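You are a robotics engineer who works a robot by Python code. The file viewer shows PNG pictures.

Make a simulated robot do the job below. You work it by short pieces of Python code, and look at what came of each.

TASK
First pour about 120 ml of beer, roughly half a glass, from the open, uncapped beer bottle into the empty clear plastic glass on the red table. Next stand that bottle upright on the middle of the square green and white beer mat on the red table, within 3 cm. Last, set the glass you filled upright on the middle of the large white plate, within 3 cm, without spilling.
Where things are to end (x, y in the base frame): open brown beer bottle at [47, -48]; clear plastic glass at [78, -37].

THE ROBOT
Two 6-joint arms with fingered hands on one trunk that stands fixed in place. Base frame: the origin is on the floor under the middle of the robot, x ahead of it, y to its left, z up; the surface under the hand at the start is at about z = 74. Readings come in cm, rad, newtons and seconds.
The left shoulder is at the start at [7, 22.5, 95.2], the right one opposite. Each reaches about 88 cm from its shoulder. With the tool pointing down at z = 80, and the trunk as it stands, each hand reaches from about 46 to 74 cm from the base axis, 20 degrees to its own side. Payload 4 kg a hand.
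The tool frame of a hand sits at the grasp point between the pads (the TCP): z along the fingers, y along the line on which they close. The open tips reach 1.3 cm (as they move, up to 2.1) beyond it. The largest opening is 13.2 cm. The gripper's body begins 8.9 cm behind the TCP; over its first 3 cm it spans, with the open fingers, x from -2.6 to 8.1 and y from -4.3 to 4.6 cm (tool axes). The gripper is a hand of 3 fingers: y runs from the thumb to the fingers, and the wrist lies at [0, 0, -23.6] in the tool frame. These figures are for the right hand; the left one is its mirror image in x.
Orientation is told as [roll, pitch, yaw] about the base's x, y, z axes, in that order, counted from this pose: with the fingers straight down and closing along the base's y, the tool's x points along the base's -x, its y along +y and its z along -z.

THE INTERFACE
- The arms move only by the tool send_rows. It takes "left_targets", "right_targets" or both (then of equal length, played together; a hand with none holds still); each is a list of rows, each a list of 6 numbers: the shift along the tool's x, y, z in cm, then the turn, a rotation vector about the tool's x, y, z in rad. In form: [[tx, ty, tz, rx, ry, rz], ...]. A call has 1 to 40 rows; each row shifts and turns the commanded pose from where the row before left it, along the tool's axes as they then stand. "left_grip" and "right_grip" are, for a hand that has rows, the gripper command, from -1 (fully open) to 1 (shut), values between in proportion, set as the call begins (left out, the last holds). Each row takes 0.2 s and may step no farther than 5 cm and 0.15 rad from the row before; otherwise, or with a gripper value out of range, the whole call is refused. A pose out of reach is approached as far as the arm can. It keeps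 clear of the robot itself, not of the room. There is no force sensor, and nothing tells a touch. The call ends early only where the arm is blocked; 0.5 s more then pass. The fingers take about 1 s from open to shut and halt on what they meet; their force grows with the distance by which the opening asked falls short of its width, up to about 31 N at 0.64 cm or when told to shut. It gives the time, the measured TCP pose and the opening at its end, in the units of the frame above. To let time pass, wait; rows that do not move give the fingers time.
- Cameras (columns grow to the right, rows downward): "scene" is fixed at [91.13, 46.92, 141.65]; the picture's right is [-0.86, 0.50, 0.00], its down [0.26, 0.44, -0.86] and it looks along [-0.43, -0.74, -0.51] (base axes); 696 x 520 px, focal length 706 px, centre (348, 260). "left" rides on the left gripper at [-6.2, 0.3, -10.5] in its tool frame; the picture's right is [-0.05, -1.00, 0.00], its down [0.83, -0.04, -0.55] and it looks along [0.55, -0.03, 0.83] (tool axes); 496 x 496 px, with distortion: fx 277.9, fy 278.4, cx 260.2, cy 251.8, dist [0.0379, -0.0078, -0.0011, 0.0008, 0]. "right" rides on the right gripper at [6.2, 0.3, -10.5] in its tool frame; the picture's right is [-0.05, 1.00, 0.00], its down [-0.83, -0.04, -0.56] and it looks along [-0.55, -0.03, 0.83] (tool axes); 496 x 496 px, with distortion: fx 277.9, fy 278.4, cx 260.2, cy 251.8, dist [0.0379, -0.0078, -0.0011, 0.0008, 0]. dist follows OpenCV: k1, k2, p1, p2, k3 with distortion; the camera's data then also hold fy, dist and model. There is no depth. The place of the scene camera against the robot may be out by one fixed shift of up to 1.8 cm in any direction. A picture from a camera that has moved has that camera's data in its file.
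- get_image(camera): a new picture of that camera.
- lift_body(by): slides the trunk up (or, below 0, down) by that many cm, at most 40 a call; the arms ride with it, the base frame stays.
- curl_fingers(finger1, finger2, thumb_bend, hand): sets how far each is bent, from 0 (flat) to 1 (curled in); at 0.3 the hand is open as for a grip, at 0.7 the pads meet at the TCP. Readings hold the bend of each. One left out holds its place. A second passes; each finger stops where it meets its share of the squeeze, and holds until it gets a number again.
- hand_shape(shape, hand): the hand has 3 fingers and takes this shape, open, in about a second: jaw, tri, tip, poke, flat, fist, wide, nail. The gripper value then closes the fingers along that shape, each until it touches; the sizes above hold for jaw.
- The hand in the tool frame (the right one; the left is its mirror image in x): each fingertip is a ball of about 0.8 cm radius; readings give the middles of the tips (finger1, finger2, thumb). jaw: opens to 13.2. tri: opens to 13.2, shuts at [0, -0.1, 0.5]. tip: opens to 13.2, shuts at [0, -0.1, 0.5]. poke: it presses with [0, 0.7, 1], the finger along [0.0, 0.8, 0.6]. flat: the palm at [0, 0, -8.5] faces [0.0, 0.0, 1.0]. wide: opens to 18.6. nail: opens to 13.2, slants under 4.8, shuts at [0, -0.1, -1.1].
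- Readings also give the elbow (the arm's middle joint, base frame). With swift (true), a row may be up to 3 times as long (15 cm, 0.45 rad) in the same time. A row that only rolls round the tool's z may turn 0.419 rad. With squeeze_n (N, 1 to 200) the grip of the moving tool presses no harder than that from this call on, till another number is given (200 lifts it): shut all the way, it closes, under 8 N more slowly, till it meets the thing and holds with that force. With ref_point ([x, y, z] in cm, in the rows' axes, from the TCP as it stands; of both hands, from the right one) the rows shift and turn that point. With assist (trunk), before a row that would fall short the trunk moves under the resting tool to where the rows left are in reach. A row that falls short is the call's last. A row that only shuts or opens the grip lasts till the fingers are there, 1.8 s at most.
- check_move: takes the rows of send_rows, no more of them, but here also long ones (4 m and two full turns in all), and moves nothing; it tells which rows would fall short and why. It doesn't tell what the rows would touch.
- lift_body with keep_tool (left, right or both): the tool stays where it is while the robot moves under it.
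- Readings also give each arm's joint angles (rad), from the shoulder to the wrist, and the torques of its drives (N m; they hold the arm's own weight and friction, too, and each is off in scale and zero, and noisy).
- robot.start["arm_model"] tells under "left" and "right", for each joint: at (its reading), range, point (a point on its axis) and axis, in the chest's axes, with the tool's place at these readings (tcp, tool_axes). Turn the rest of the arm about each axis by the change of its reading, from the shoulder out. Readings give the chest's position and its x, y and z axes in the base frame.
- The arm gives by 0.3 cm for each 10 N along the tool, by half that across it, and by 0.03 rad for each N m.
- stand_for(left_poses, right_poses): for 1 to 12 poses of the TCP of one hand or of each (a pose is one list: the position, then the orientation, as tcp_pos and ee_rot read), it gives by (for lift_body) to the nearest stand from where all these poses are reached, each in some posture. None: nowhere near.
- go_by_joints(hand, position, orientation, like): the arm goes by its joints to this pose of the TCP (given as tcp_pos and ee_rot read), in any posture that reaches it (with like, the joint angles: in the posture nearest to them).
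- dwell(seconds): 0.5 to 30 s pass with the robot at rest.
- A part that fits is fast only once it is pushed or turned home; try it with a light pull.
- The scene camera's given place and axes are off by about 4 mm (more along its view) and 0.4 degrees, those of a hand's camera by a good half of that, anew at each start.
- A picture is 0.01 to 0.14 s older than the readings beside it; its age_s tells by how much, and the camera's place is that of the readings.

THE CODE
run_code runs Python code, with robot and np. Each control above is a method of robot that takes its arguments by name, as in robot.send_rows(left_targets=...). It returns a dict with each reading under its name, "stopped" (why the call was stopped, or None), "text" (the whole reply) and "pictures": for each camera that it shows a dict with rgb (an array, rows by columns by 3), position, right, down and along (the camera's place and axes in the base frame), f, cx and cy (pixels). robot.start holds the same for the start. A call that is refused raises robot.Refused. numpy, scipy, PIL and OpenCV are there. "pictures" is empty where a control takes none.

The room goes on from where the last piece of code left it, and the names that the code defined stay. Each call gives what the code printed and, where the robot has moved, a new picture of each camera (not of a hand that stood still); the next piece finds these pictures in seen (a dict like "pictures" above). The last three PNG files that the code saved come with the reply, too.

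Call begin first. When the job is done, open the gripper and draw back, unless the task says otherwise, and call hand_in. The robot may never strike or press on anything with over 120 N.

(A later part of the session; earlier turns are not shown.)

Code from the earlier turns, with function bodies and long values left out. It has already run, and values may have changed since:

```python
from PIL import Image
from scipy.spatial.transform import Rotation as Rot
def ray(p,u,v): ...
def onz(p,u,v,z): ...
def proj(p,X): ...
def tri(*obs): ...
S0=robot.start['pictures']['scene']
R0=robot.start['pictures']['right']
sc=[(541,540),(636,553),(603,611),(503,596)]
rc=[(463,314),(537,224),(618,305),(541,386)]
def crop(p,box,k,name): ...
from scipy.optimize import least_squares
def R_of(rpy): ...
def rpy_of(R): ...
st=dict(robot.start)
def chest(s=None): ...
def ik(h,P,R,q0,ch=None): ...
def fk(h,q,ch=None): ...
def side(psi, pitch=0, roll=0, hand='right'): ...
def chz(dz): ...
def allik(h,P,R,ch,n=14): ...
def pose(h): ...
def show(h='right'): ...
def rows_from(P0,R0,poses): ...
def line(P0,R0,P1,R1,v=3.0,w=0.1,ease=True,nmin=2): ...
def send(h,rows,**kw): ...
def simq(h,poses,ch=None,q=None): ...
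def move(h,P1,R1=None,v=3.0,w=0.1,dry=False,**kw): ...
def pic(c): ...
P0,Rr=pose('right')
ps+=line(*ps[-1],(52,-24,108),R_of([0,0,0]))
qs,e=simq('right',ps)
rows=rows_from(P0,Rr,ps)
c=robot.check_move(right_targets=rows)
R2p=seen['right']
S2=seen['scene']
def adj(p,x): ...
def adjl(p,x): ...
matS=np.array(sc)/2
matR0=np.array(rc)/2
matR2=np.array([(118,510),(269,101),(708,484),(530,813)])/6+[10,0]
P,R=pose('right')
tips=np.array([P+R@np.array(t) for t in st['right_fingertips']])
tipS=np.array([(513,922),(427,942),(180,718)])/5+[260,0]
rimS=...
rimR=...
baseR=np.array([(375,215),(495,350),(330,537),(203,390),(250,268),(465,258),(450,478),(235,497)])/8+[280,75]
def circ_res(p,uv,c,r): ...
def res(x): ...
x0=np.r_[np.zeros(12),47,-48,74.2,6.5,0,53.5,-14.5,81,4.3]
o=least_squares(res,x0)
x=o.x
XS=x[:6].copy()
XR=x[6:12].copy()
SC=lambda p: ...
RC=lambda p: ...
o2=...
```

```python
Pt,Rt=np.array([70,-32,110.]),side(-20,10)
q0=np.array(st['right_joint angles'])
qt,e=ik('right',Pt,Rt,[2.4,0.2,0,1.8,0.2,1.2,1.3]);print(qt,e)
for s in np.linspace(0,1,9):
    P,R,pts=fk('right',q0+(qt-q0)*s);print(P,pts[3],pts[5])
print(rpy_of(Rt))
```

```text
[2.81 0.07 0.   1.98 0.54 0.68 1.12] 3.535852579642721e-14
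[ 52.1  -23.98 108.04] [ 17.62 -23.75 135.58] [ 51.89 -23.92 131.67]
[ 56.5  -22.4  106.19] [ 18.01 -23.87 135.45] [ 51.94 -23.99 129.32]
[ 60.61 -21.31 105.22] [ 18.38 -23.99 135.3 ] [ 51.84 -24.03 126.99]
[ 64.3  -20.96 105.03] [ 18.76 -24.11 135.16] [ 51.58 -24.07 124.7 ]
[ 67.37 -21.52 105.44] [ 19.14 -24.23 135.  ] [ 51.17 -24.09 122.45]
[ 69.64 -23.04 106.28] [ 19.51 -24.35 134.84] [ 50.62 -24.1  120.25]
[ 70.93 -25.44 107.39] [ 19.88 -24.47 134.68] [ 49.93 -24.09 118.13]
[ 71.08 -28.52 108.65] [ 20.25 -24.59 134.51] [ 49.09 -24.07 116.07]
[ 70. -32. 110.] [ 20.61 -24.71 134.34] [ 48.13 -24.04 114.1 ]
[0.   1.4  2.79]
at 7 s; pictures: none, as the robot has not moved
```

```python
r=robot.go_by_joints(hand='right',position=Pt.tolist(),orientation=rpy_of(Rt).tolist(),like=qt.tolist());st.update(r);show()
print(pose('right')[1],Rt)
```

```text
t 10.3 right [70.08, -31.98, 110.09] [0.0, 1.395, 2.793] w 13.19 q [2.801, 0.068, 0.0, 1.974, 0.545, 0.677, 1.122] stopped None
[[ 0.16 -0.34  0.93]
 [-0.06 -0.94 -0.34]
 [ 0.98  0.   -0.17]] [[ 0.16 -0.34  0.93]
 [-0.06 -0.94 -0.34]
 [ 0.98  0.   -0.17]]
at 10 s; pictures: scene, right
```

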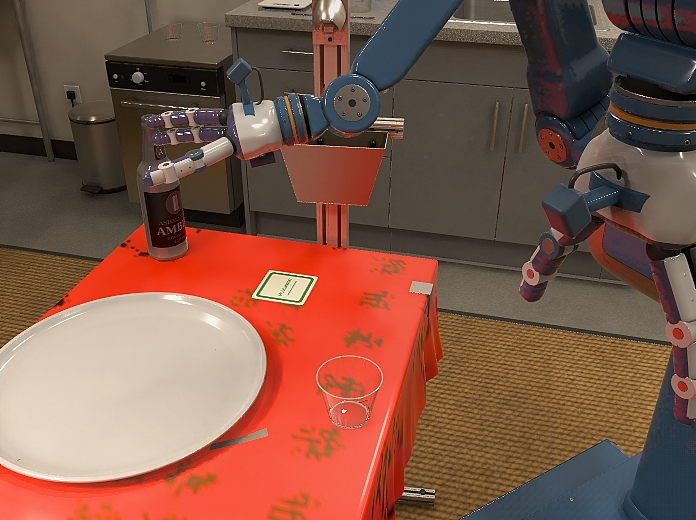

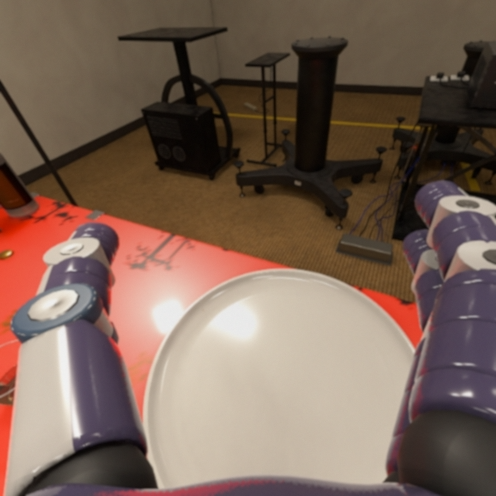

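```python
R3p=seen['right'];S3=seen['scene'];st3=dict(st)
print('other bottle',onz(RC(R3p),24,207,74.4),'cap',onz(RC(R3p),5,254,74.4))
move('right',(72,-14,108),side(20,5))
R4p=seen['right'] 
```

```text
other bottle [149.51  12.57  74.4 ] cap [128.28  12.32  74.4 ]
t 12.9 right [71.8, -14.2, 108.01] [-0.006, 1.48, -2.804] w 13.19 q [2.679, -0.024, 0.0, 1.941, -0.463, 0.819, 1.89] stopped None
at 13 s; pictures: scene, right
```

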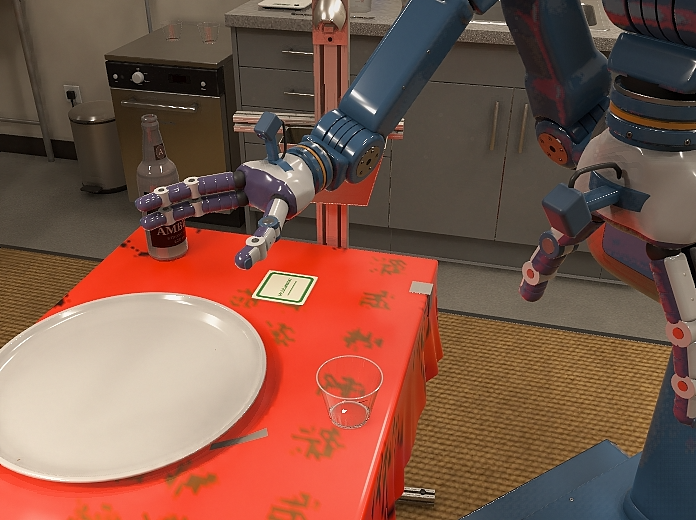

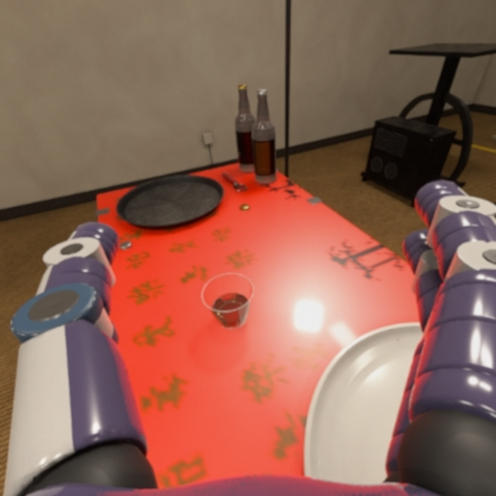

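```python
crop(R4p,(190,70,310,220),6,'a.png')
move('right',(57,-48,106),side(-78,0),dry=True)
move('right',(57,-48,106),side(-78,0))
R5p=seen['right'] 
```

```text
n 27 err 0.0 min [ 2.54 -0.18  0.    1.86 -0.46  0.82  0.92] max [2.79 0.09 0.   2.19 1.32 1.47 1.88] end [2.54 0.09 0.   1.86 1.32 1.47 0.92]
every row is in reach
right fingertips at the last pose, as now bent (base frame): [[50.2, -50.0, 107.0], [50.2, -50.0, 104.6], [64.7, -46.7, 105.9]]
t 18.7 right [57.33, -47.92, 105.85] [-1.092, 1.566, 0.696] w 13.19 q [2.531, 0.087, 0.0, 1.85, 1.316, 1.459, 0.92] stopped None
at 19 s; pictures: scene, right, a.png
```

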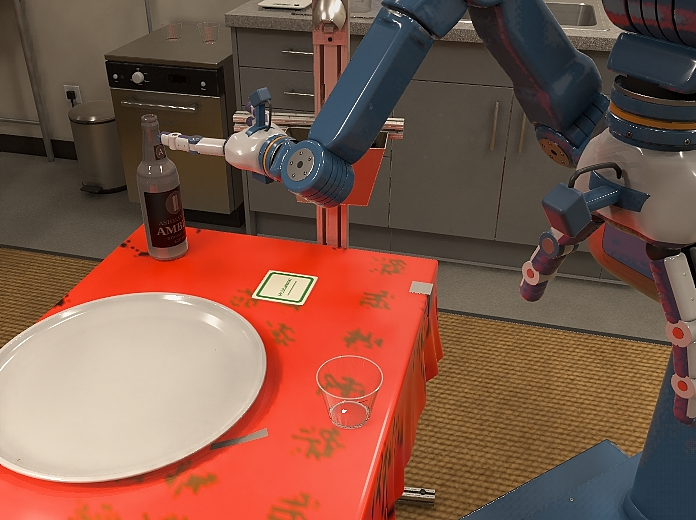

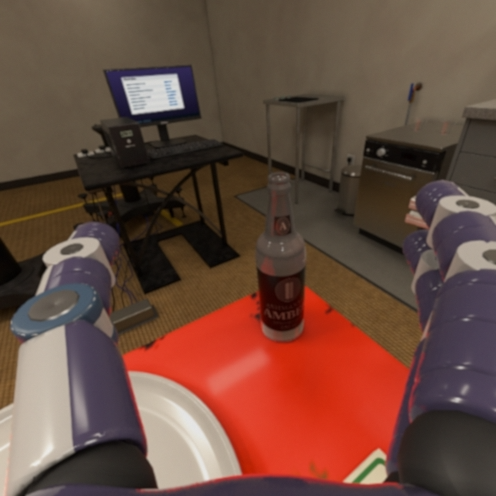

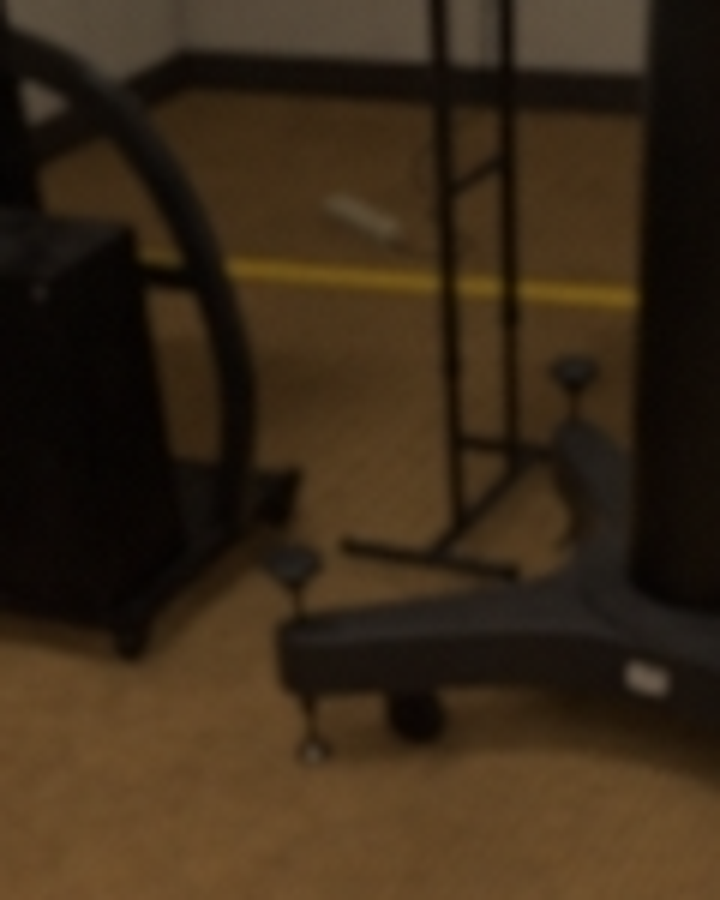

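```python
R4p=R5p;R5p=seen['right'];S5=seen['scene'];st5=dict(st)
crop(R5p,(230,160,330,350),6,'a.png');crop(R4p,(190,70,310,220),6,'b.png');crop(S5,(140,70,400,220),4,'c.png')
```

```text
at 19 s; pictures: a.png, b.png, c.png
```

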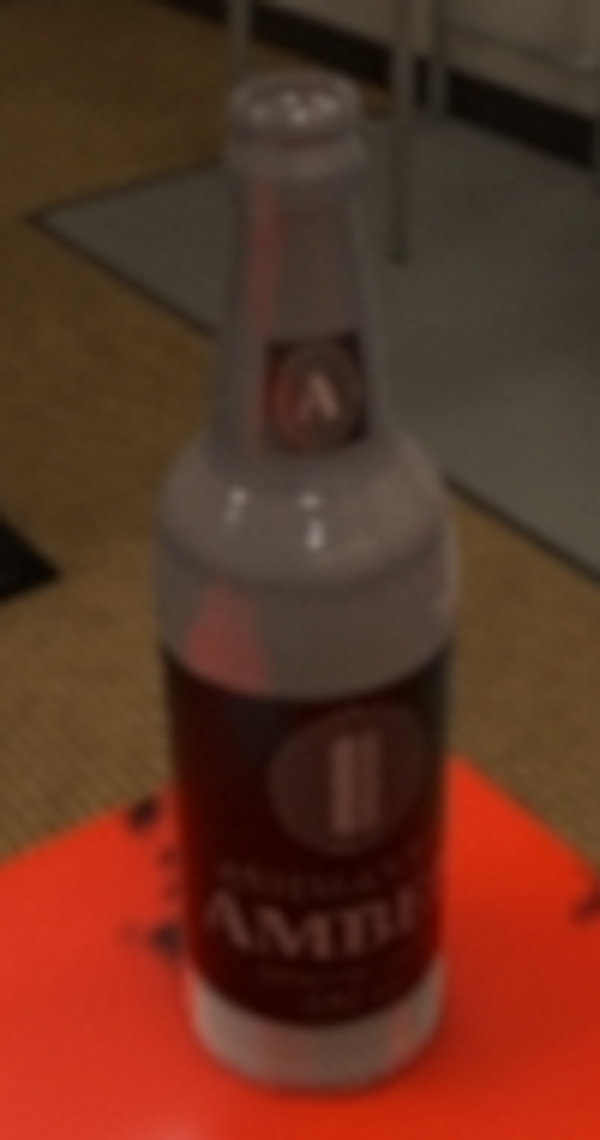

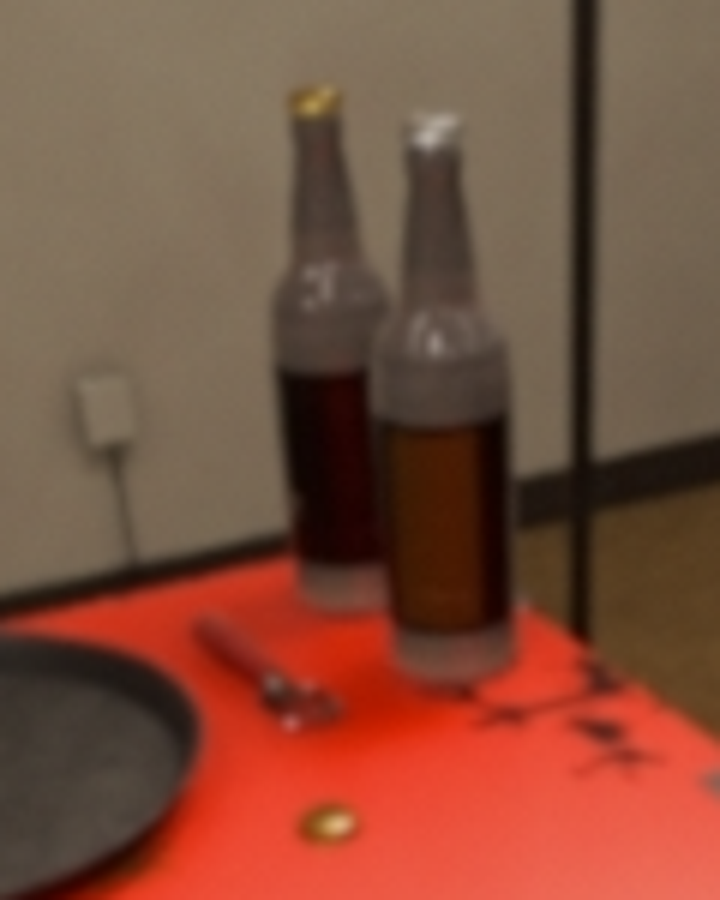

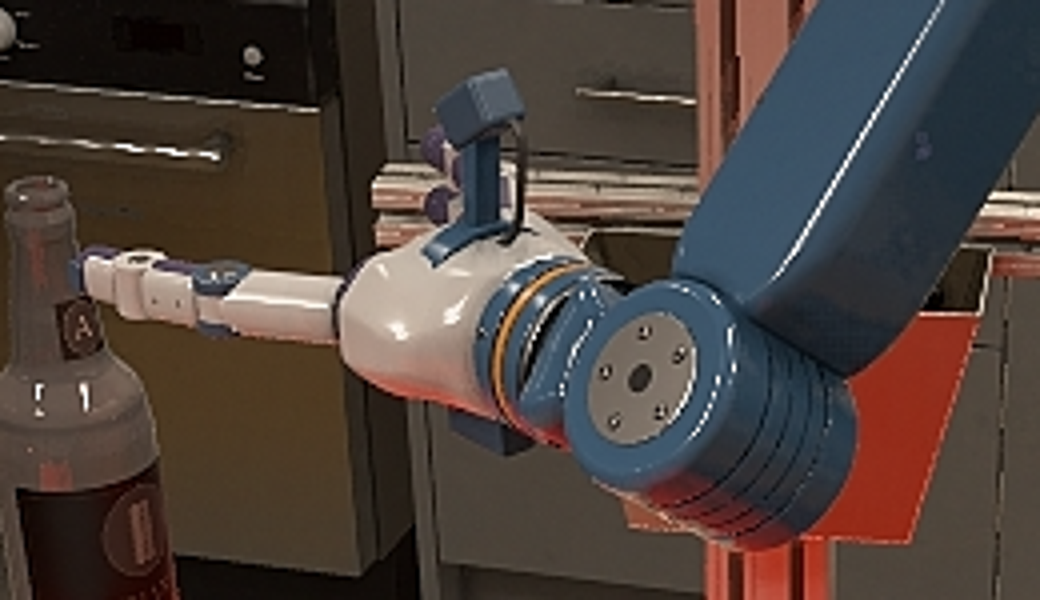

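```python
Sx=SC(S0);Rx=RC(R5p)
top,e=tri((Sx,110+237/6,100+101/6),(Rx,230+295/6,160+100/6));print('top',top,e)
def prof(p,pts,ax):
    out=[]
    for u,v in pts:
        o,d=ray(p,u,v);t=(ax-o[:2])@d[:2]/(d[:2]@d[:2]);X=o+t*d
        n=np.array([d[1],-d[0]])/np.linalg.norm(d[:2]);out.append((X[2],(X[:2]-ax)@n))
    return np.array(out)
ps=np.array([(188,112),(287,105),(190,145),(293,138),(196,360),(342,340),(163,440),(411,445),(180,600),(430,600),(228,905),(468,885)])/6+[110,100]
pr=np.array([(230,105),(360,105),(228,160),(365,158),(212,420),(392,415),(157,540),(459,535),(165,700),(452,700),(188,1000),(445,1000)])/6+[230,160]
print(prof(Sx,ps,top[:2]));print(prof(Rx,pr,top[:2]))
print(onz(Sx,110+345/6,100+962/6,74.4),onz(Rx,230+318/6,160+1090/6,74.4))
```

```text
top [ 60.08 -71.13 100.69] [0.2, 0.2]
[[100.71  -1.41]
 [100.65   1.35]
 [ 99.74  -1.49]
 [ 99.66   1.38]
 [ 93.22  -2.26]
 [ 93.36   1.96]
 [ 90.86  -3.55]
 [ 89.82   3.54]
 [ 85.65  -3.82]
 [ 84.65   3.5 ]
 [ 75.03  -3.9 ]
 [ 74.56   3.5 ]]
[[100.44  -1.34]
 [100.33   1.31]
 [ 99.28  -1.43]
 [ 99.2    1.42]
 [ 93.11  -2.06]
 [ 93.11   2.07]
 [ 89.99  -3.54]
 [ 89.98   3.68]
 [ 85.09  -3.66]
 [ 84.97   3.68]
 [ 73.82  -3.7 ]
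 [ 73.87   3.82]]
[ 61.57 -67.75  74.4 ] [ 59.35 -67.17  74.4 ]
at 19 s; pictures: none, as the robot has not moved
```

```python
ZT=74.4
B0=np.array([60.1,-71.1]);PSI=-78;PIT=10
for psi in(-45,-55,-65,-75):
    q,e=ik('right',np.array([47,-48,85]),side(psi,PIT),[2.2,.4,0,2,.5,1.6,1.2]);pts=fk('right',q)[2];print(psi,q,round(e,2),pts[3],pts[5])
hd=np.array([np.cos(np.radians(PSI)),np.sin(np.radians(PSI))])
Ppre=np.r_[B0-11*hd,85.0]
move('right',Ppre,side(PSI,PIT),dry=True)
move('right',Ppre,side(PSI,PIT),v=2.5)
```

```text
-45 [ 2.34  1.08  0.    2.43 -0.01  1.78  0.91] 0.0 [ 20.2  -50.96 113.44] [ 30.54 -31.55  89.1 ]
-55 [2.25 0.58 0.   2.37 0.52 1.75 1.38] 0.0 [ 30.11 -40.2  119.5 ] [ 33.65 -28.94  89.1 ]
-65 [2.22 0.32 0.   2.27 0.89 1.6  1.53] 0.0 [ 33.41 -32.58 121.1 ] [ 37.16 -26.91  89.1 ]
-75 [2.2  0.17 0.   2.16 1.17 1.48 1.51] 0.0 [ 34.59 -28.12 121.3 ] [ 40.98 -25.52  89.1 ]
n 13 err 0.0 min [2.09 0.1  0.   1.6  1.01 1.33 0.92] max [2.53 0.45 0.   1.86 1.31 1.47 1.09] end [2.09 0.45 0.   1.6  1.01 1.33 1.09]
every row is in reach
right fingertips at the last pose, as now bent (base frame): [[50.7, -62.6, 86.2], [50.6, -62.2, 83.8], [65.2, -59.2, 85.0]]
t 23.1 right [57.6, -60.38, 85.07] [-0.003, 1.402, 1.782] w 13.19 q [2.087, 0.456, 0.0, 1.595, 1.005, 1.337, 1.091] stopped None
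at 23 s; pictures: scene, right
```

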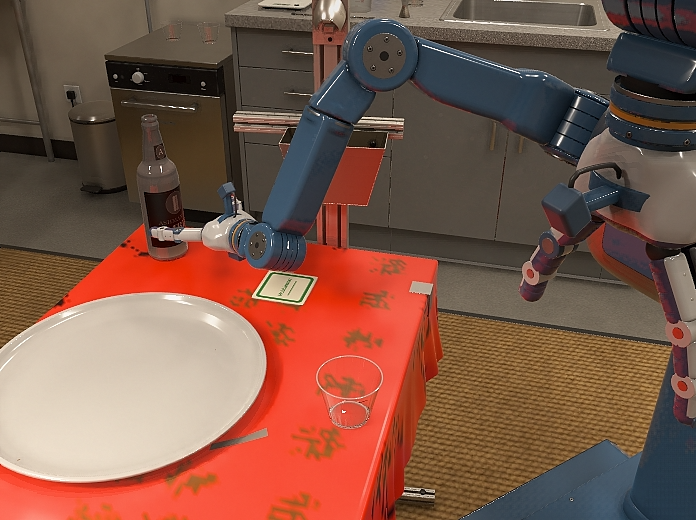

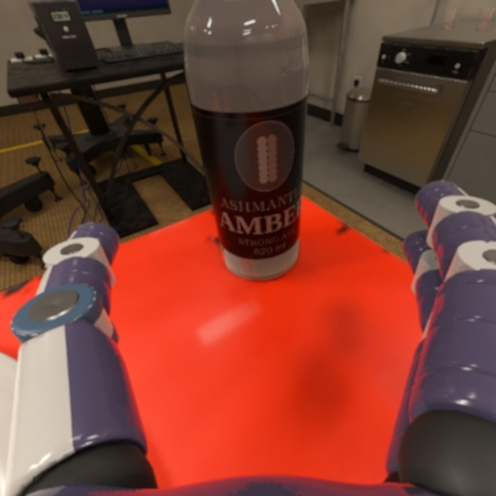

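```python
R6p=seen['right'];S6=seen['scene']
from PIL import ImageDraw
def circle(c,r,ax=(0,0,1),n=48):
    ax=np.array(ax,float);ax/=np.linalg.norm(ax);a=np.cross(ax,[1,0,0.1]);a/=np.linalg.norm(a);b=np.cross(ax,a)
    t=np.linspace(0,2*np.pi,n);return np.array(c)+r*(np.outer(np.cos(t),a)+np.outer(np.sin(t),b))
def overlay(p,curves,box,k,name,gain=1.0):
    im=Image.fromarray(np.clip(p['rgb']*float(gain),0,255).astype(np.uint8)).crop(box);im=im.resize((im.width*k,im.height*k),Image.BICUBIC);d=ImageDraw.Draw(im)
    for c in curves:
        uv=(proj(p,c)-box[:2])*k
        for u,v in uv: d.ellipse([u-1,v-1,u+1,v+1],fill=(0,255,255))
    im.save(name)
overlay(RC(R6p),[circle(np.r_[B0,z],3.7) for z in(74.7,80,86,90)],(160,0,340,300),4,'a.png',1.5)
print(prof(RC(R6p),[(184,45),(309,45),(200,150),(303,150),(222,252),(299,252)],B0))
```

```text
[[90.86 -3.66]
 [90.45  3.44]
 [85.05 -3.97]
 [84.47  3.46]
 [75.18 -3.88]
 [74.43  3.62]]
at 23 s; pictures: a.png
```

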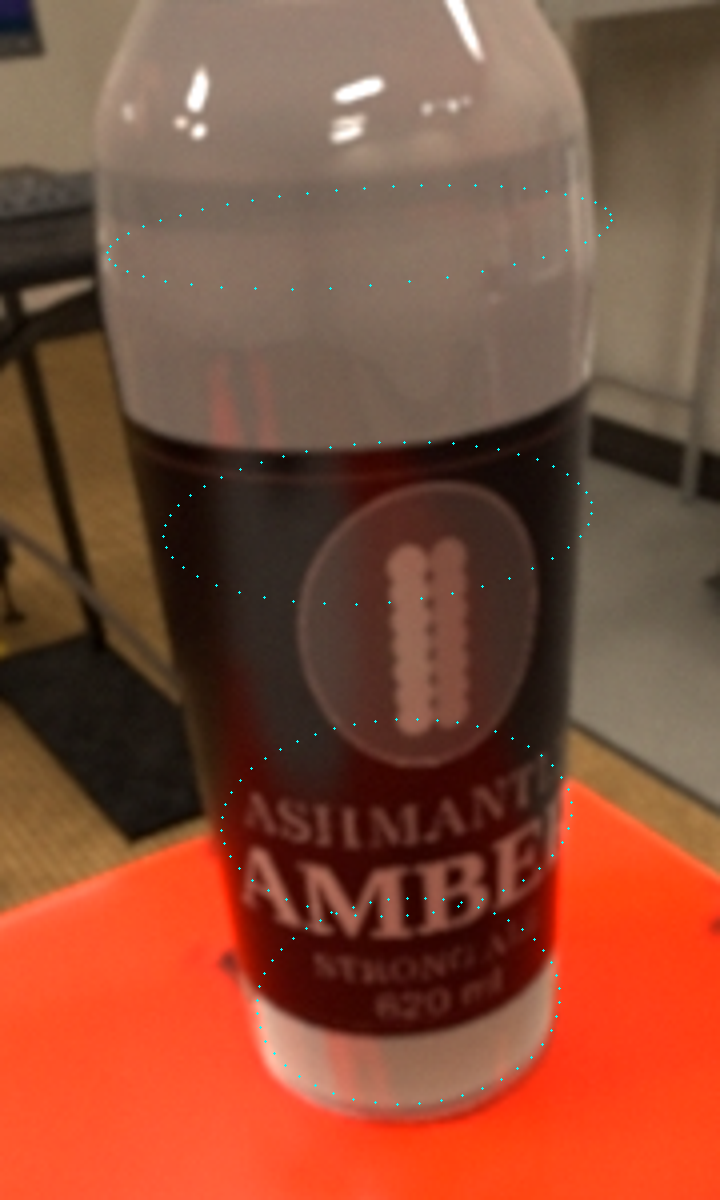

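```python
B0=np.array([60.27,-71.06])
Pg=np.r_[B0+0.6*hd,84.6]
move('right',Pg,side(PSI,PIT),v=1.5)
def grip(h,g,n=1,**kw):
    r=robot.send_rows(**{h+'_targets':[[0]*6]*n,h+'_grip':g},**kw);st.update(r);show(h);print(st[h+'_fingertips'],st[h+'_bend'])
def gw(w): return 1-2*w/13.2
grip('right',gw(9.5))
print(st['right_joint torques'])
```

```text
t 26.7 right [60.36, -71.62, 84.5] [0.021, 1.393, 1.796] w 13.19 q [1.955, 0.609, 0.0, 1.213, 0.937, 1.105, 0.904] stopped None
t 28.2 right [60.36, -71.62, 84.49] [0.023, 1.392, 1.796] w 8.98 q [1.955, 0.609, 0.0, 1.213, 0.937, 1.105, 0.904] stopped None
[[1.24, 5.5, 0.51], [-1.18, 5.38, 0.46], [0.04, -5.55, 0.4]] [0.42, 0.42, 0.43]
[17.84, -1.35, -1.0, -4.05, -0.27, 0.69, -0.5]
at 28 s; pictures: scene, right
```

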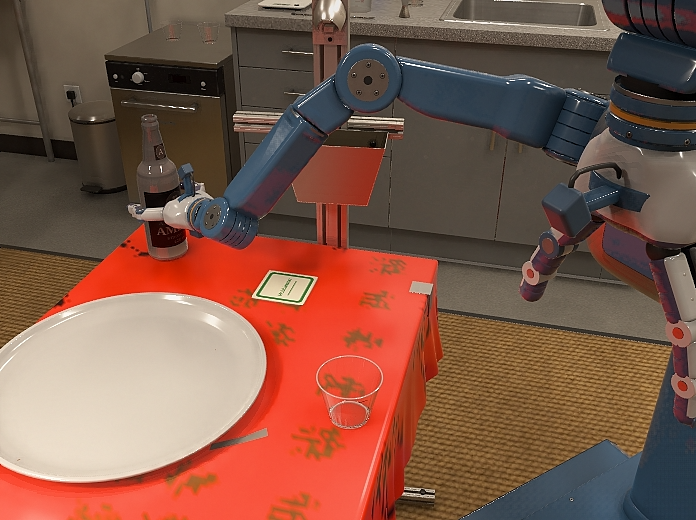

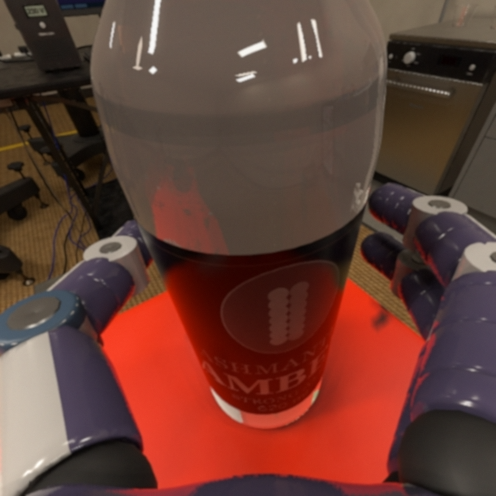

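```python
R7p=seen['right'];P,R=pose('right')
def intool(p,u,v,xp):
    o,d=ray(p,u,v);o=R.T@(o-P);d=R.T@d;return o+d*(xp-o[0])/d[0]
p=RC(R7p)
print('f1',intool(p,438,205,2.2),intool(p,497,258,2.3),'tip',intool(p,387,200,1.2))
print('th',intool(p,110,247,1.1),intool(p,35,312,1.2))
print('bottle',R.T@(np.r_[B0,P[2]]-P))
print(prof(p,[(93,80),(386,80),(141,230),(364,210),(210,392),(321,388)],B0))
```

```text
f1 [ 2.2   6.13 -1.66] [ 2.3   5.8  -4.82] tip [1.2  5.72 1.15]
th [ 1.1  -5.38 -1.55] [ 1.2  -5.83 -4.87]
bottle [-0.1  -0.02 -0.56]
[[91.24 -3.43]
 [90.86  3.47]
 [87.47 -3.8 ]
 [87.51  3.72]
 [74.93 -3.96]
 [73.7   3.83]]
at 28 s; pictures: none, as the robot has not moved
```

```python
Pg=np.r_[B0+2.1*hd,84.2]
move('right',Pg,side(PSI,PIT),v=0.7)
grip('right',gw(8.0))
grip('right',1.0,squeeze_n=7)
grip('right',1.0,n=3,squeeze_n=200)
T0=np.array(st['right_joint torques']);print(T0)
```

```text
t 29.3 right [60.77, -73.31, 84.24] [-0.023, 1.396, 1.754] w 9.39 q [1.916, 0.62, 0.0, 1.141, 0.941, 1.063, 0.894] stopped None
t 30.7 right [60.77, -73.28, 84.24] [-0.023, 1.396, 1.756] w 7.87 q [1.916, 0.62, 0.0, 1.143, 0.941, 1.063, 0.895] stopped None
[[1.18, 4.68, 0.53], [-1.13, 4.73, 0.55], [0.1, -4.82, 0.44]] [0.46, 0.46, 0.47]
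t 32.8 right [60.74, -73.3, 84.24] [-0.023, 1.396, 1.754] w 5.17 q [1.916, 0.62, 0.0, 1.143, 0.941, 1.063, 0.895] stopped None
[[1.24, 2.58, 0.64], [-1.16, 2.89, 0.61], [0.01, -4.21, 0.4]] [0.59, 0.57, 0.5]
t 33.7 right [60.85, -73.18, 84.23] [-0.009, 1.398, 1.765] w 4.15 q [1.915, 0.618, 0.0, 1.138, 0.946, 1.063, 0.89] stopped None
[[1.22, 2.08, 0.41], [-1.19, 2.49, 0.47], [0.0, -3.26, 0.27]] [0.63, 0.61, 0.53]
[17.63 -0.59 -0.63 -3.71  0.15  0.92 -0.52]
at 34 s; pictures: scene, right
```

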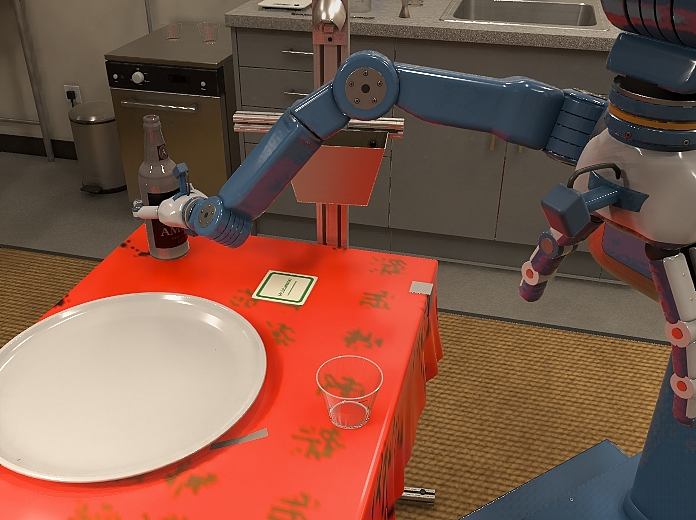

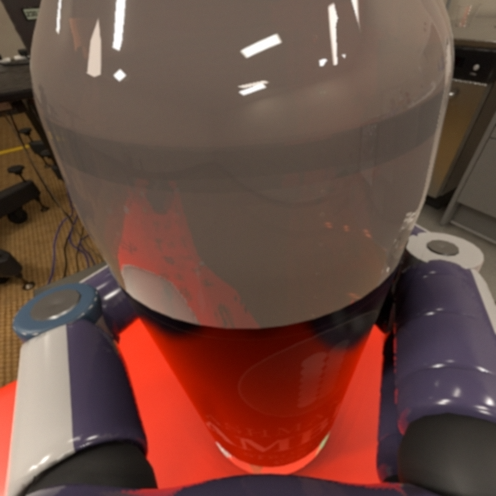

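```python
R8p=seen['right'];S8=seen['scene'];st8=dict(st)
P,R=pose('right')
move('right',P+[0,0,5],side(PSI,PIT),v=1.0)
r=robot.dwell(seconds=1);st.update(r);show();print(st['right_joint torques'],st['right_fingertips'])
```

```text
t 36.3 right [60.85, -73.19, 89.2] [-0.013, 1.399, 1.769] w 3.93 q [2.077, 0.656, 0.0, 1.236, 0.906, 1.1, 0.812] stopped None
t 37.3 right [60.86, -73.2, 89.19] [-0.013, 1.399, 1.769] w 3.93 q [2.077, 0.654, 0.0, 1.236, 0.906, 1.1, 0.812] stopped None
[22.52, -4.62, -0.82, -7.88, -1.57, 2.09, -0.52] [[1.21, 1.74, 0.25], [-1.29, 2.2, 0.51], [-0.04, -3.08, 0.16]]
at 37 s; pictures: scene, right
```

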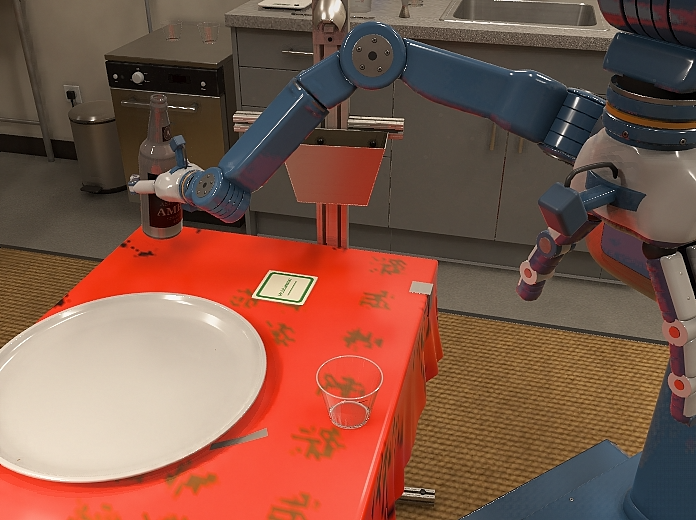

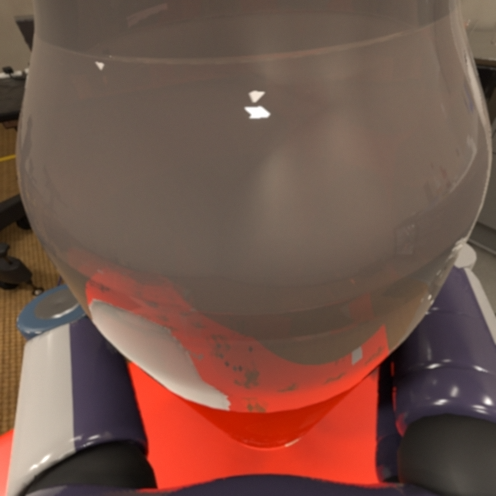

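```python
R9p=seen['right'];S9=seen['scene'];st9=dict(st)
crop(S9,(110,80,260,270),6,'a.png');crop(S8,(110,80,260,270),6,'b.png')
def vtorque(h,q,X):
    out=[]
    P,R,_=fk(h,q);l=R.T@(X-P)
    for i in range(7):
        d=np.array(q,float);d[i]+=1e-4;P2,R2,_=fk(h,d);out.append(((P2+R2@l)[2]-X[2])/1e-4/100)
    return np.array(out)
P,R=pose('right');J=vtorque('right',st['right_joint angles'],P+R@[0,0,-3.5])
print(J,(np.array(st['right_joint torques'])-T0),(np.array(st['right_joint torques'])-T0)/np.where(abs(J)>0.02,J,np.nan))
```

```text
[ 0.51 -0.22  0.   -0.36 -0.12  0.15  0.  ] [ 4.89 -4.03 -0.19 -4.17 -1.72  1.17  0.  ] [ 9.57 18.41   nan 11.62 14.2   7.94   nan]
at 37 s; pictures: a.png, b.png
```

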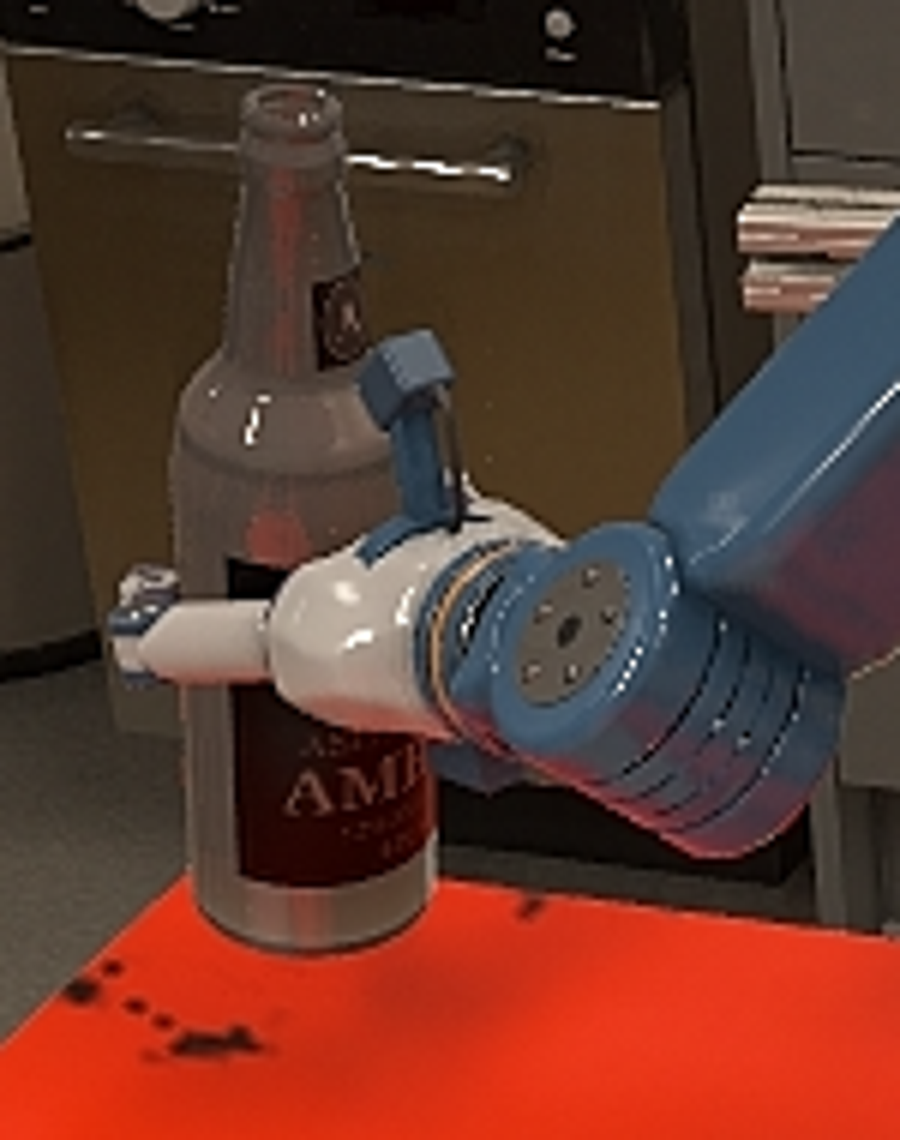

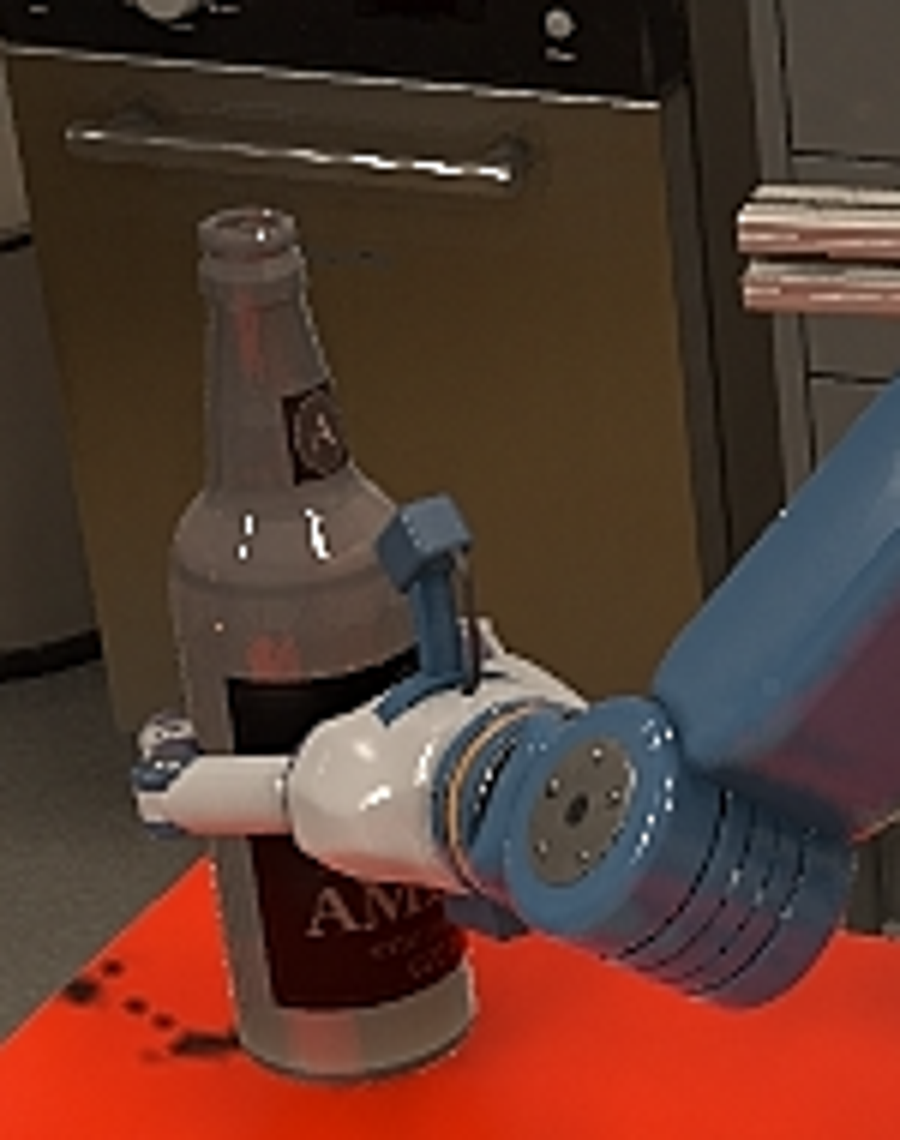

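```python
r=robot.dwell(seconds=3);st.update(r);show();print(st['right_fingertips'],st['right_bend'])
R10=pic('right');S10=pic('scene')
Image.fromarray(np.hstack([R9p['rgb'],R10['rgb']])).resize((1984,992),Image.BICUBIC).save('a.png')
HB=26.15
def rprof(h): return np.interp(h,[0,0.5,15.0,16.2,17.2,18.1,18.9,24.3,26.2],[3.6,3.75,3.75,3.58,3.25,2.7,2.1,1.4,1.35])
def sil_res(p,pts,b,a):
    out=[]
    for u,v in pts:
        o,d=ray(p,u,v);n=np.cross(d,a);n/=np.linalg.norm(n)
        t=np.linalg.lstsq(np.stack([d,-a],1),b-o,rcond=None)[0]
        out.append(abs((o-b)@n)-rprof(t[1]))
    return np.array(out)
def fitb(obs,tops,b0,a0):
    def f(x):
        b=x[:3];a=Rot.from_rotvec(x[3:6]).apply(a0)
        return np.concatenate([sil_res(p,pts,b,a)/s for p,pts,s in obs]+[(proj(p,b+HB*a)[0]-uv)/s for p,uv,s in tops]+[[x[3:6]@a0]])
    o=least_squares(f,np.r_[b0,0,0,0]);return o.x[:3],Rot.from_rotvec(o.x[3:6]).apply(a0),o.fun
b,a,f=fitb([(SC(S9),np.array([(173,500),(187,870),(438,860),(180,720)])/6+[110,80],0.2),(RC(R9p),[(92,318),(135,362),(228,437),(300,436),(385,356),(425,310)],0.1)],
  [(SC(S9),np.array([291,102])/6+[110,80],1)],np.r_[B0,78],np.array([0,0,1.]))
P,R=pose('right');print(b,a,f,'tool',R.T@(b-P),R.T@a)
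```

```text
t 40.3 right [60.86, -73.2, 89.19] [-0.012, 1.399, 1.771] w 3.9 q [2.077, 0.654, 0.0, 1.236, 0.906, 1.1, 0.812] stopped None
[[1.21, 1.58, 0.26], [-1.2, 2.1, 0.41], [0.05, -3.06, 0.23]] [0.66, 0.62, 0.54]
[ 60.68 -71.31  79.32] [-0.06  0.14  0.99] [-0.5   0.35 -0.11  0.19  0.01 -0.01  0.05  0.26 -0.2  -0.23 -0.25  0.09 -0.  ] tool [-10.04  -0.2   -0.17] [ 0.95  0.03 -0.32]
at 40 s; pictures: scene, a.png
```

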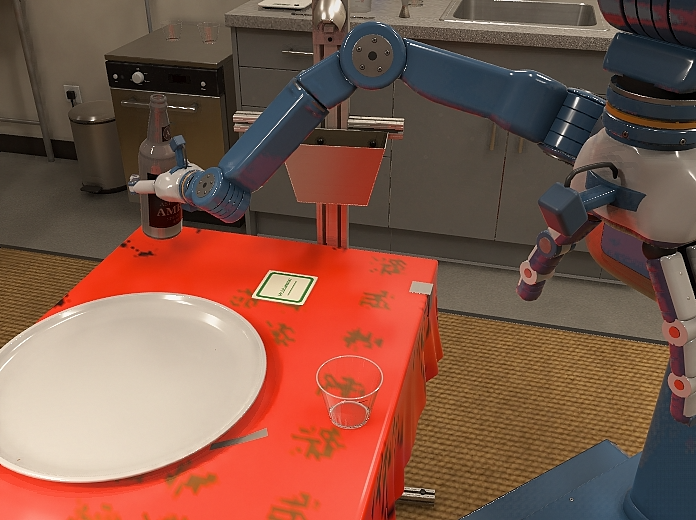

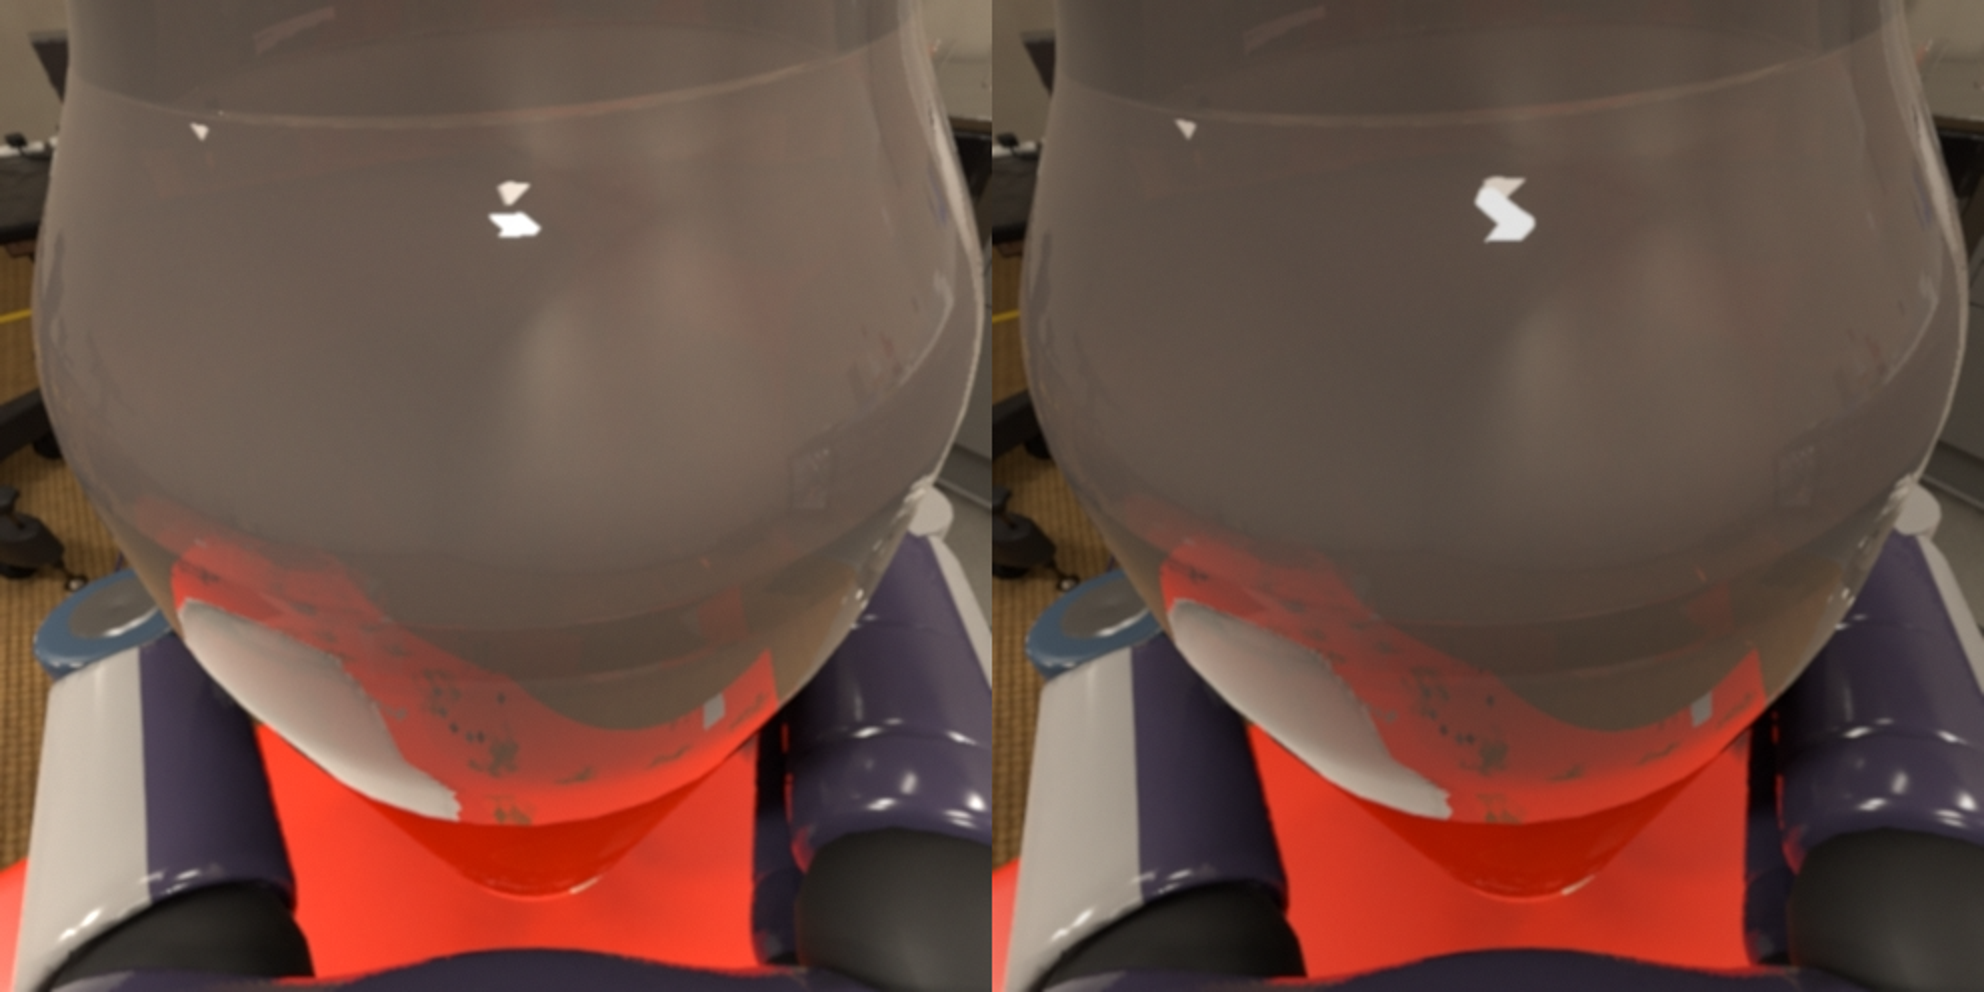

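```python
P,R=pose('right');bl=R.T@(b-P);al=R.T@a
def align(a,t):
    c=np.cross(a,t);s=np.linalg.norm(c);return Rot.from_rotvec(c/s*np.arctan2(s,a@t)).as_matrix() if s>1e-9 else np.eye(3)
Rn=align(a,np.array([0,0,1.]))@R
Pn=np.r_[B0+[0,0.8],ZT+1.5]-Rn@bl
move('right',Pn,Rn,v=1.0,w=0.03)
S11=pic('scene');R11=pic('right')
P,R=pose('right');b=P+R@bl;a=R@al;print(b,a)
overlay(SC(S11),[circle(b+h*a,rprof(h),a,24) for h in(0.3,15,26.15)],(110,80,260,270),6,'a.png',1.3)
```

```text
t 42.6 right [61.0, -73.47, 85.51] [0.097, 1.241, 1.879] w 3.91 q [2.039, 0.656, 0.0, 1.169, 1.056, 0.958, 0.688] stopped None
[ 60.18 -70.17  76.06] [ 0. -0.  1.]
at 43 s; pictures: scene, right, a.png
```

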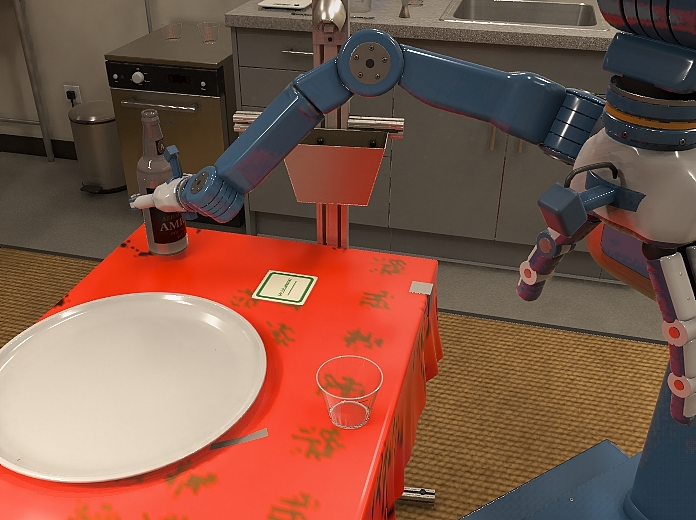

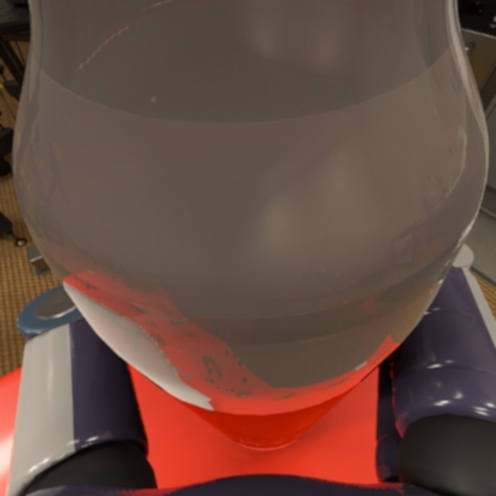

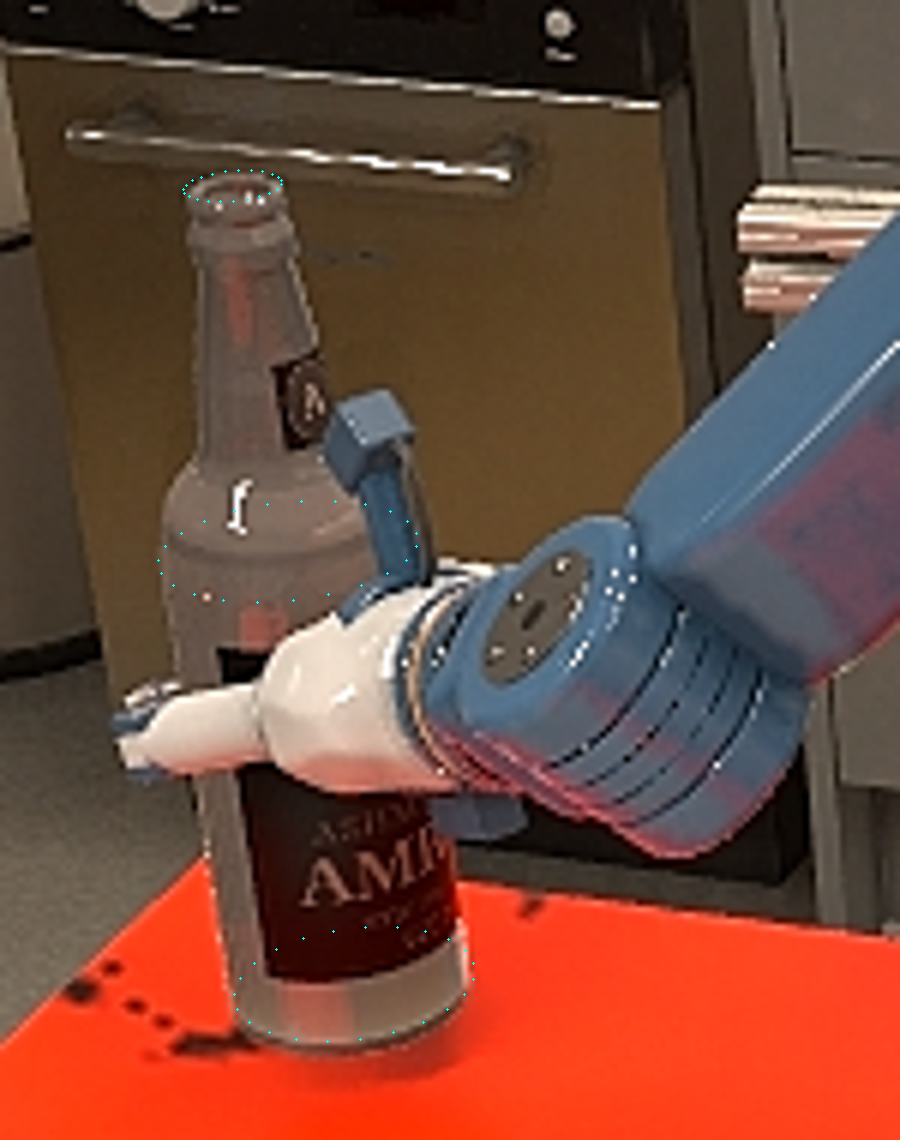

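```python
def nudge(h,d,n=2,**kw):
    P,R=pose(h);t=R.T@np.array(d,float)/n
    ok=send(h,[[*map(float,t),0,0,0]]*n,**kw);return ok
print(st['right_joint torques'])
for dz in(0.7,0.4,0.3,0.3):
    nudge('right',[0,0,-dz]);print(st['right_tcp_pos'],st['right_joint torques'],st['right_grip_width'])
```

```text
[23.21, -3.12, -1.44, -7.95, -1.58, 1.89, -0.46]
[60.87, -73.48, 84.78] [22.99, -3.42, -1.31, -8.05, -1.51, 1.88, -0.37] 3.86
[61.04, -73.49, 84.31] [21.86, -2.61, -1.09, -7.74, -1.33, 1.7, -0.47] 3.86
[61.02, -73.51, 84.4] [18.37, -3.14, -1.1, -6.12, -0.43, 0.87, -0.51] 3.86
[61.06, -73.5, 84.38] [16.95, -2.22, -1.56, -4.41, 0.01, -0.18, -0.47] 3.85
at 46 s; pictures: scene, right
```

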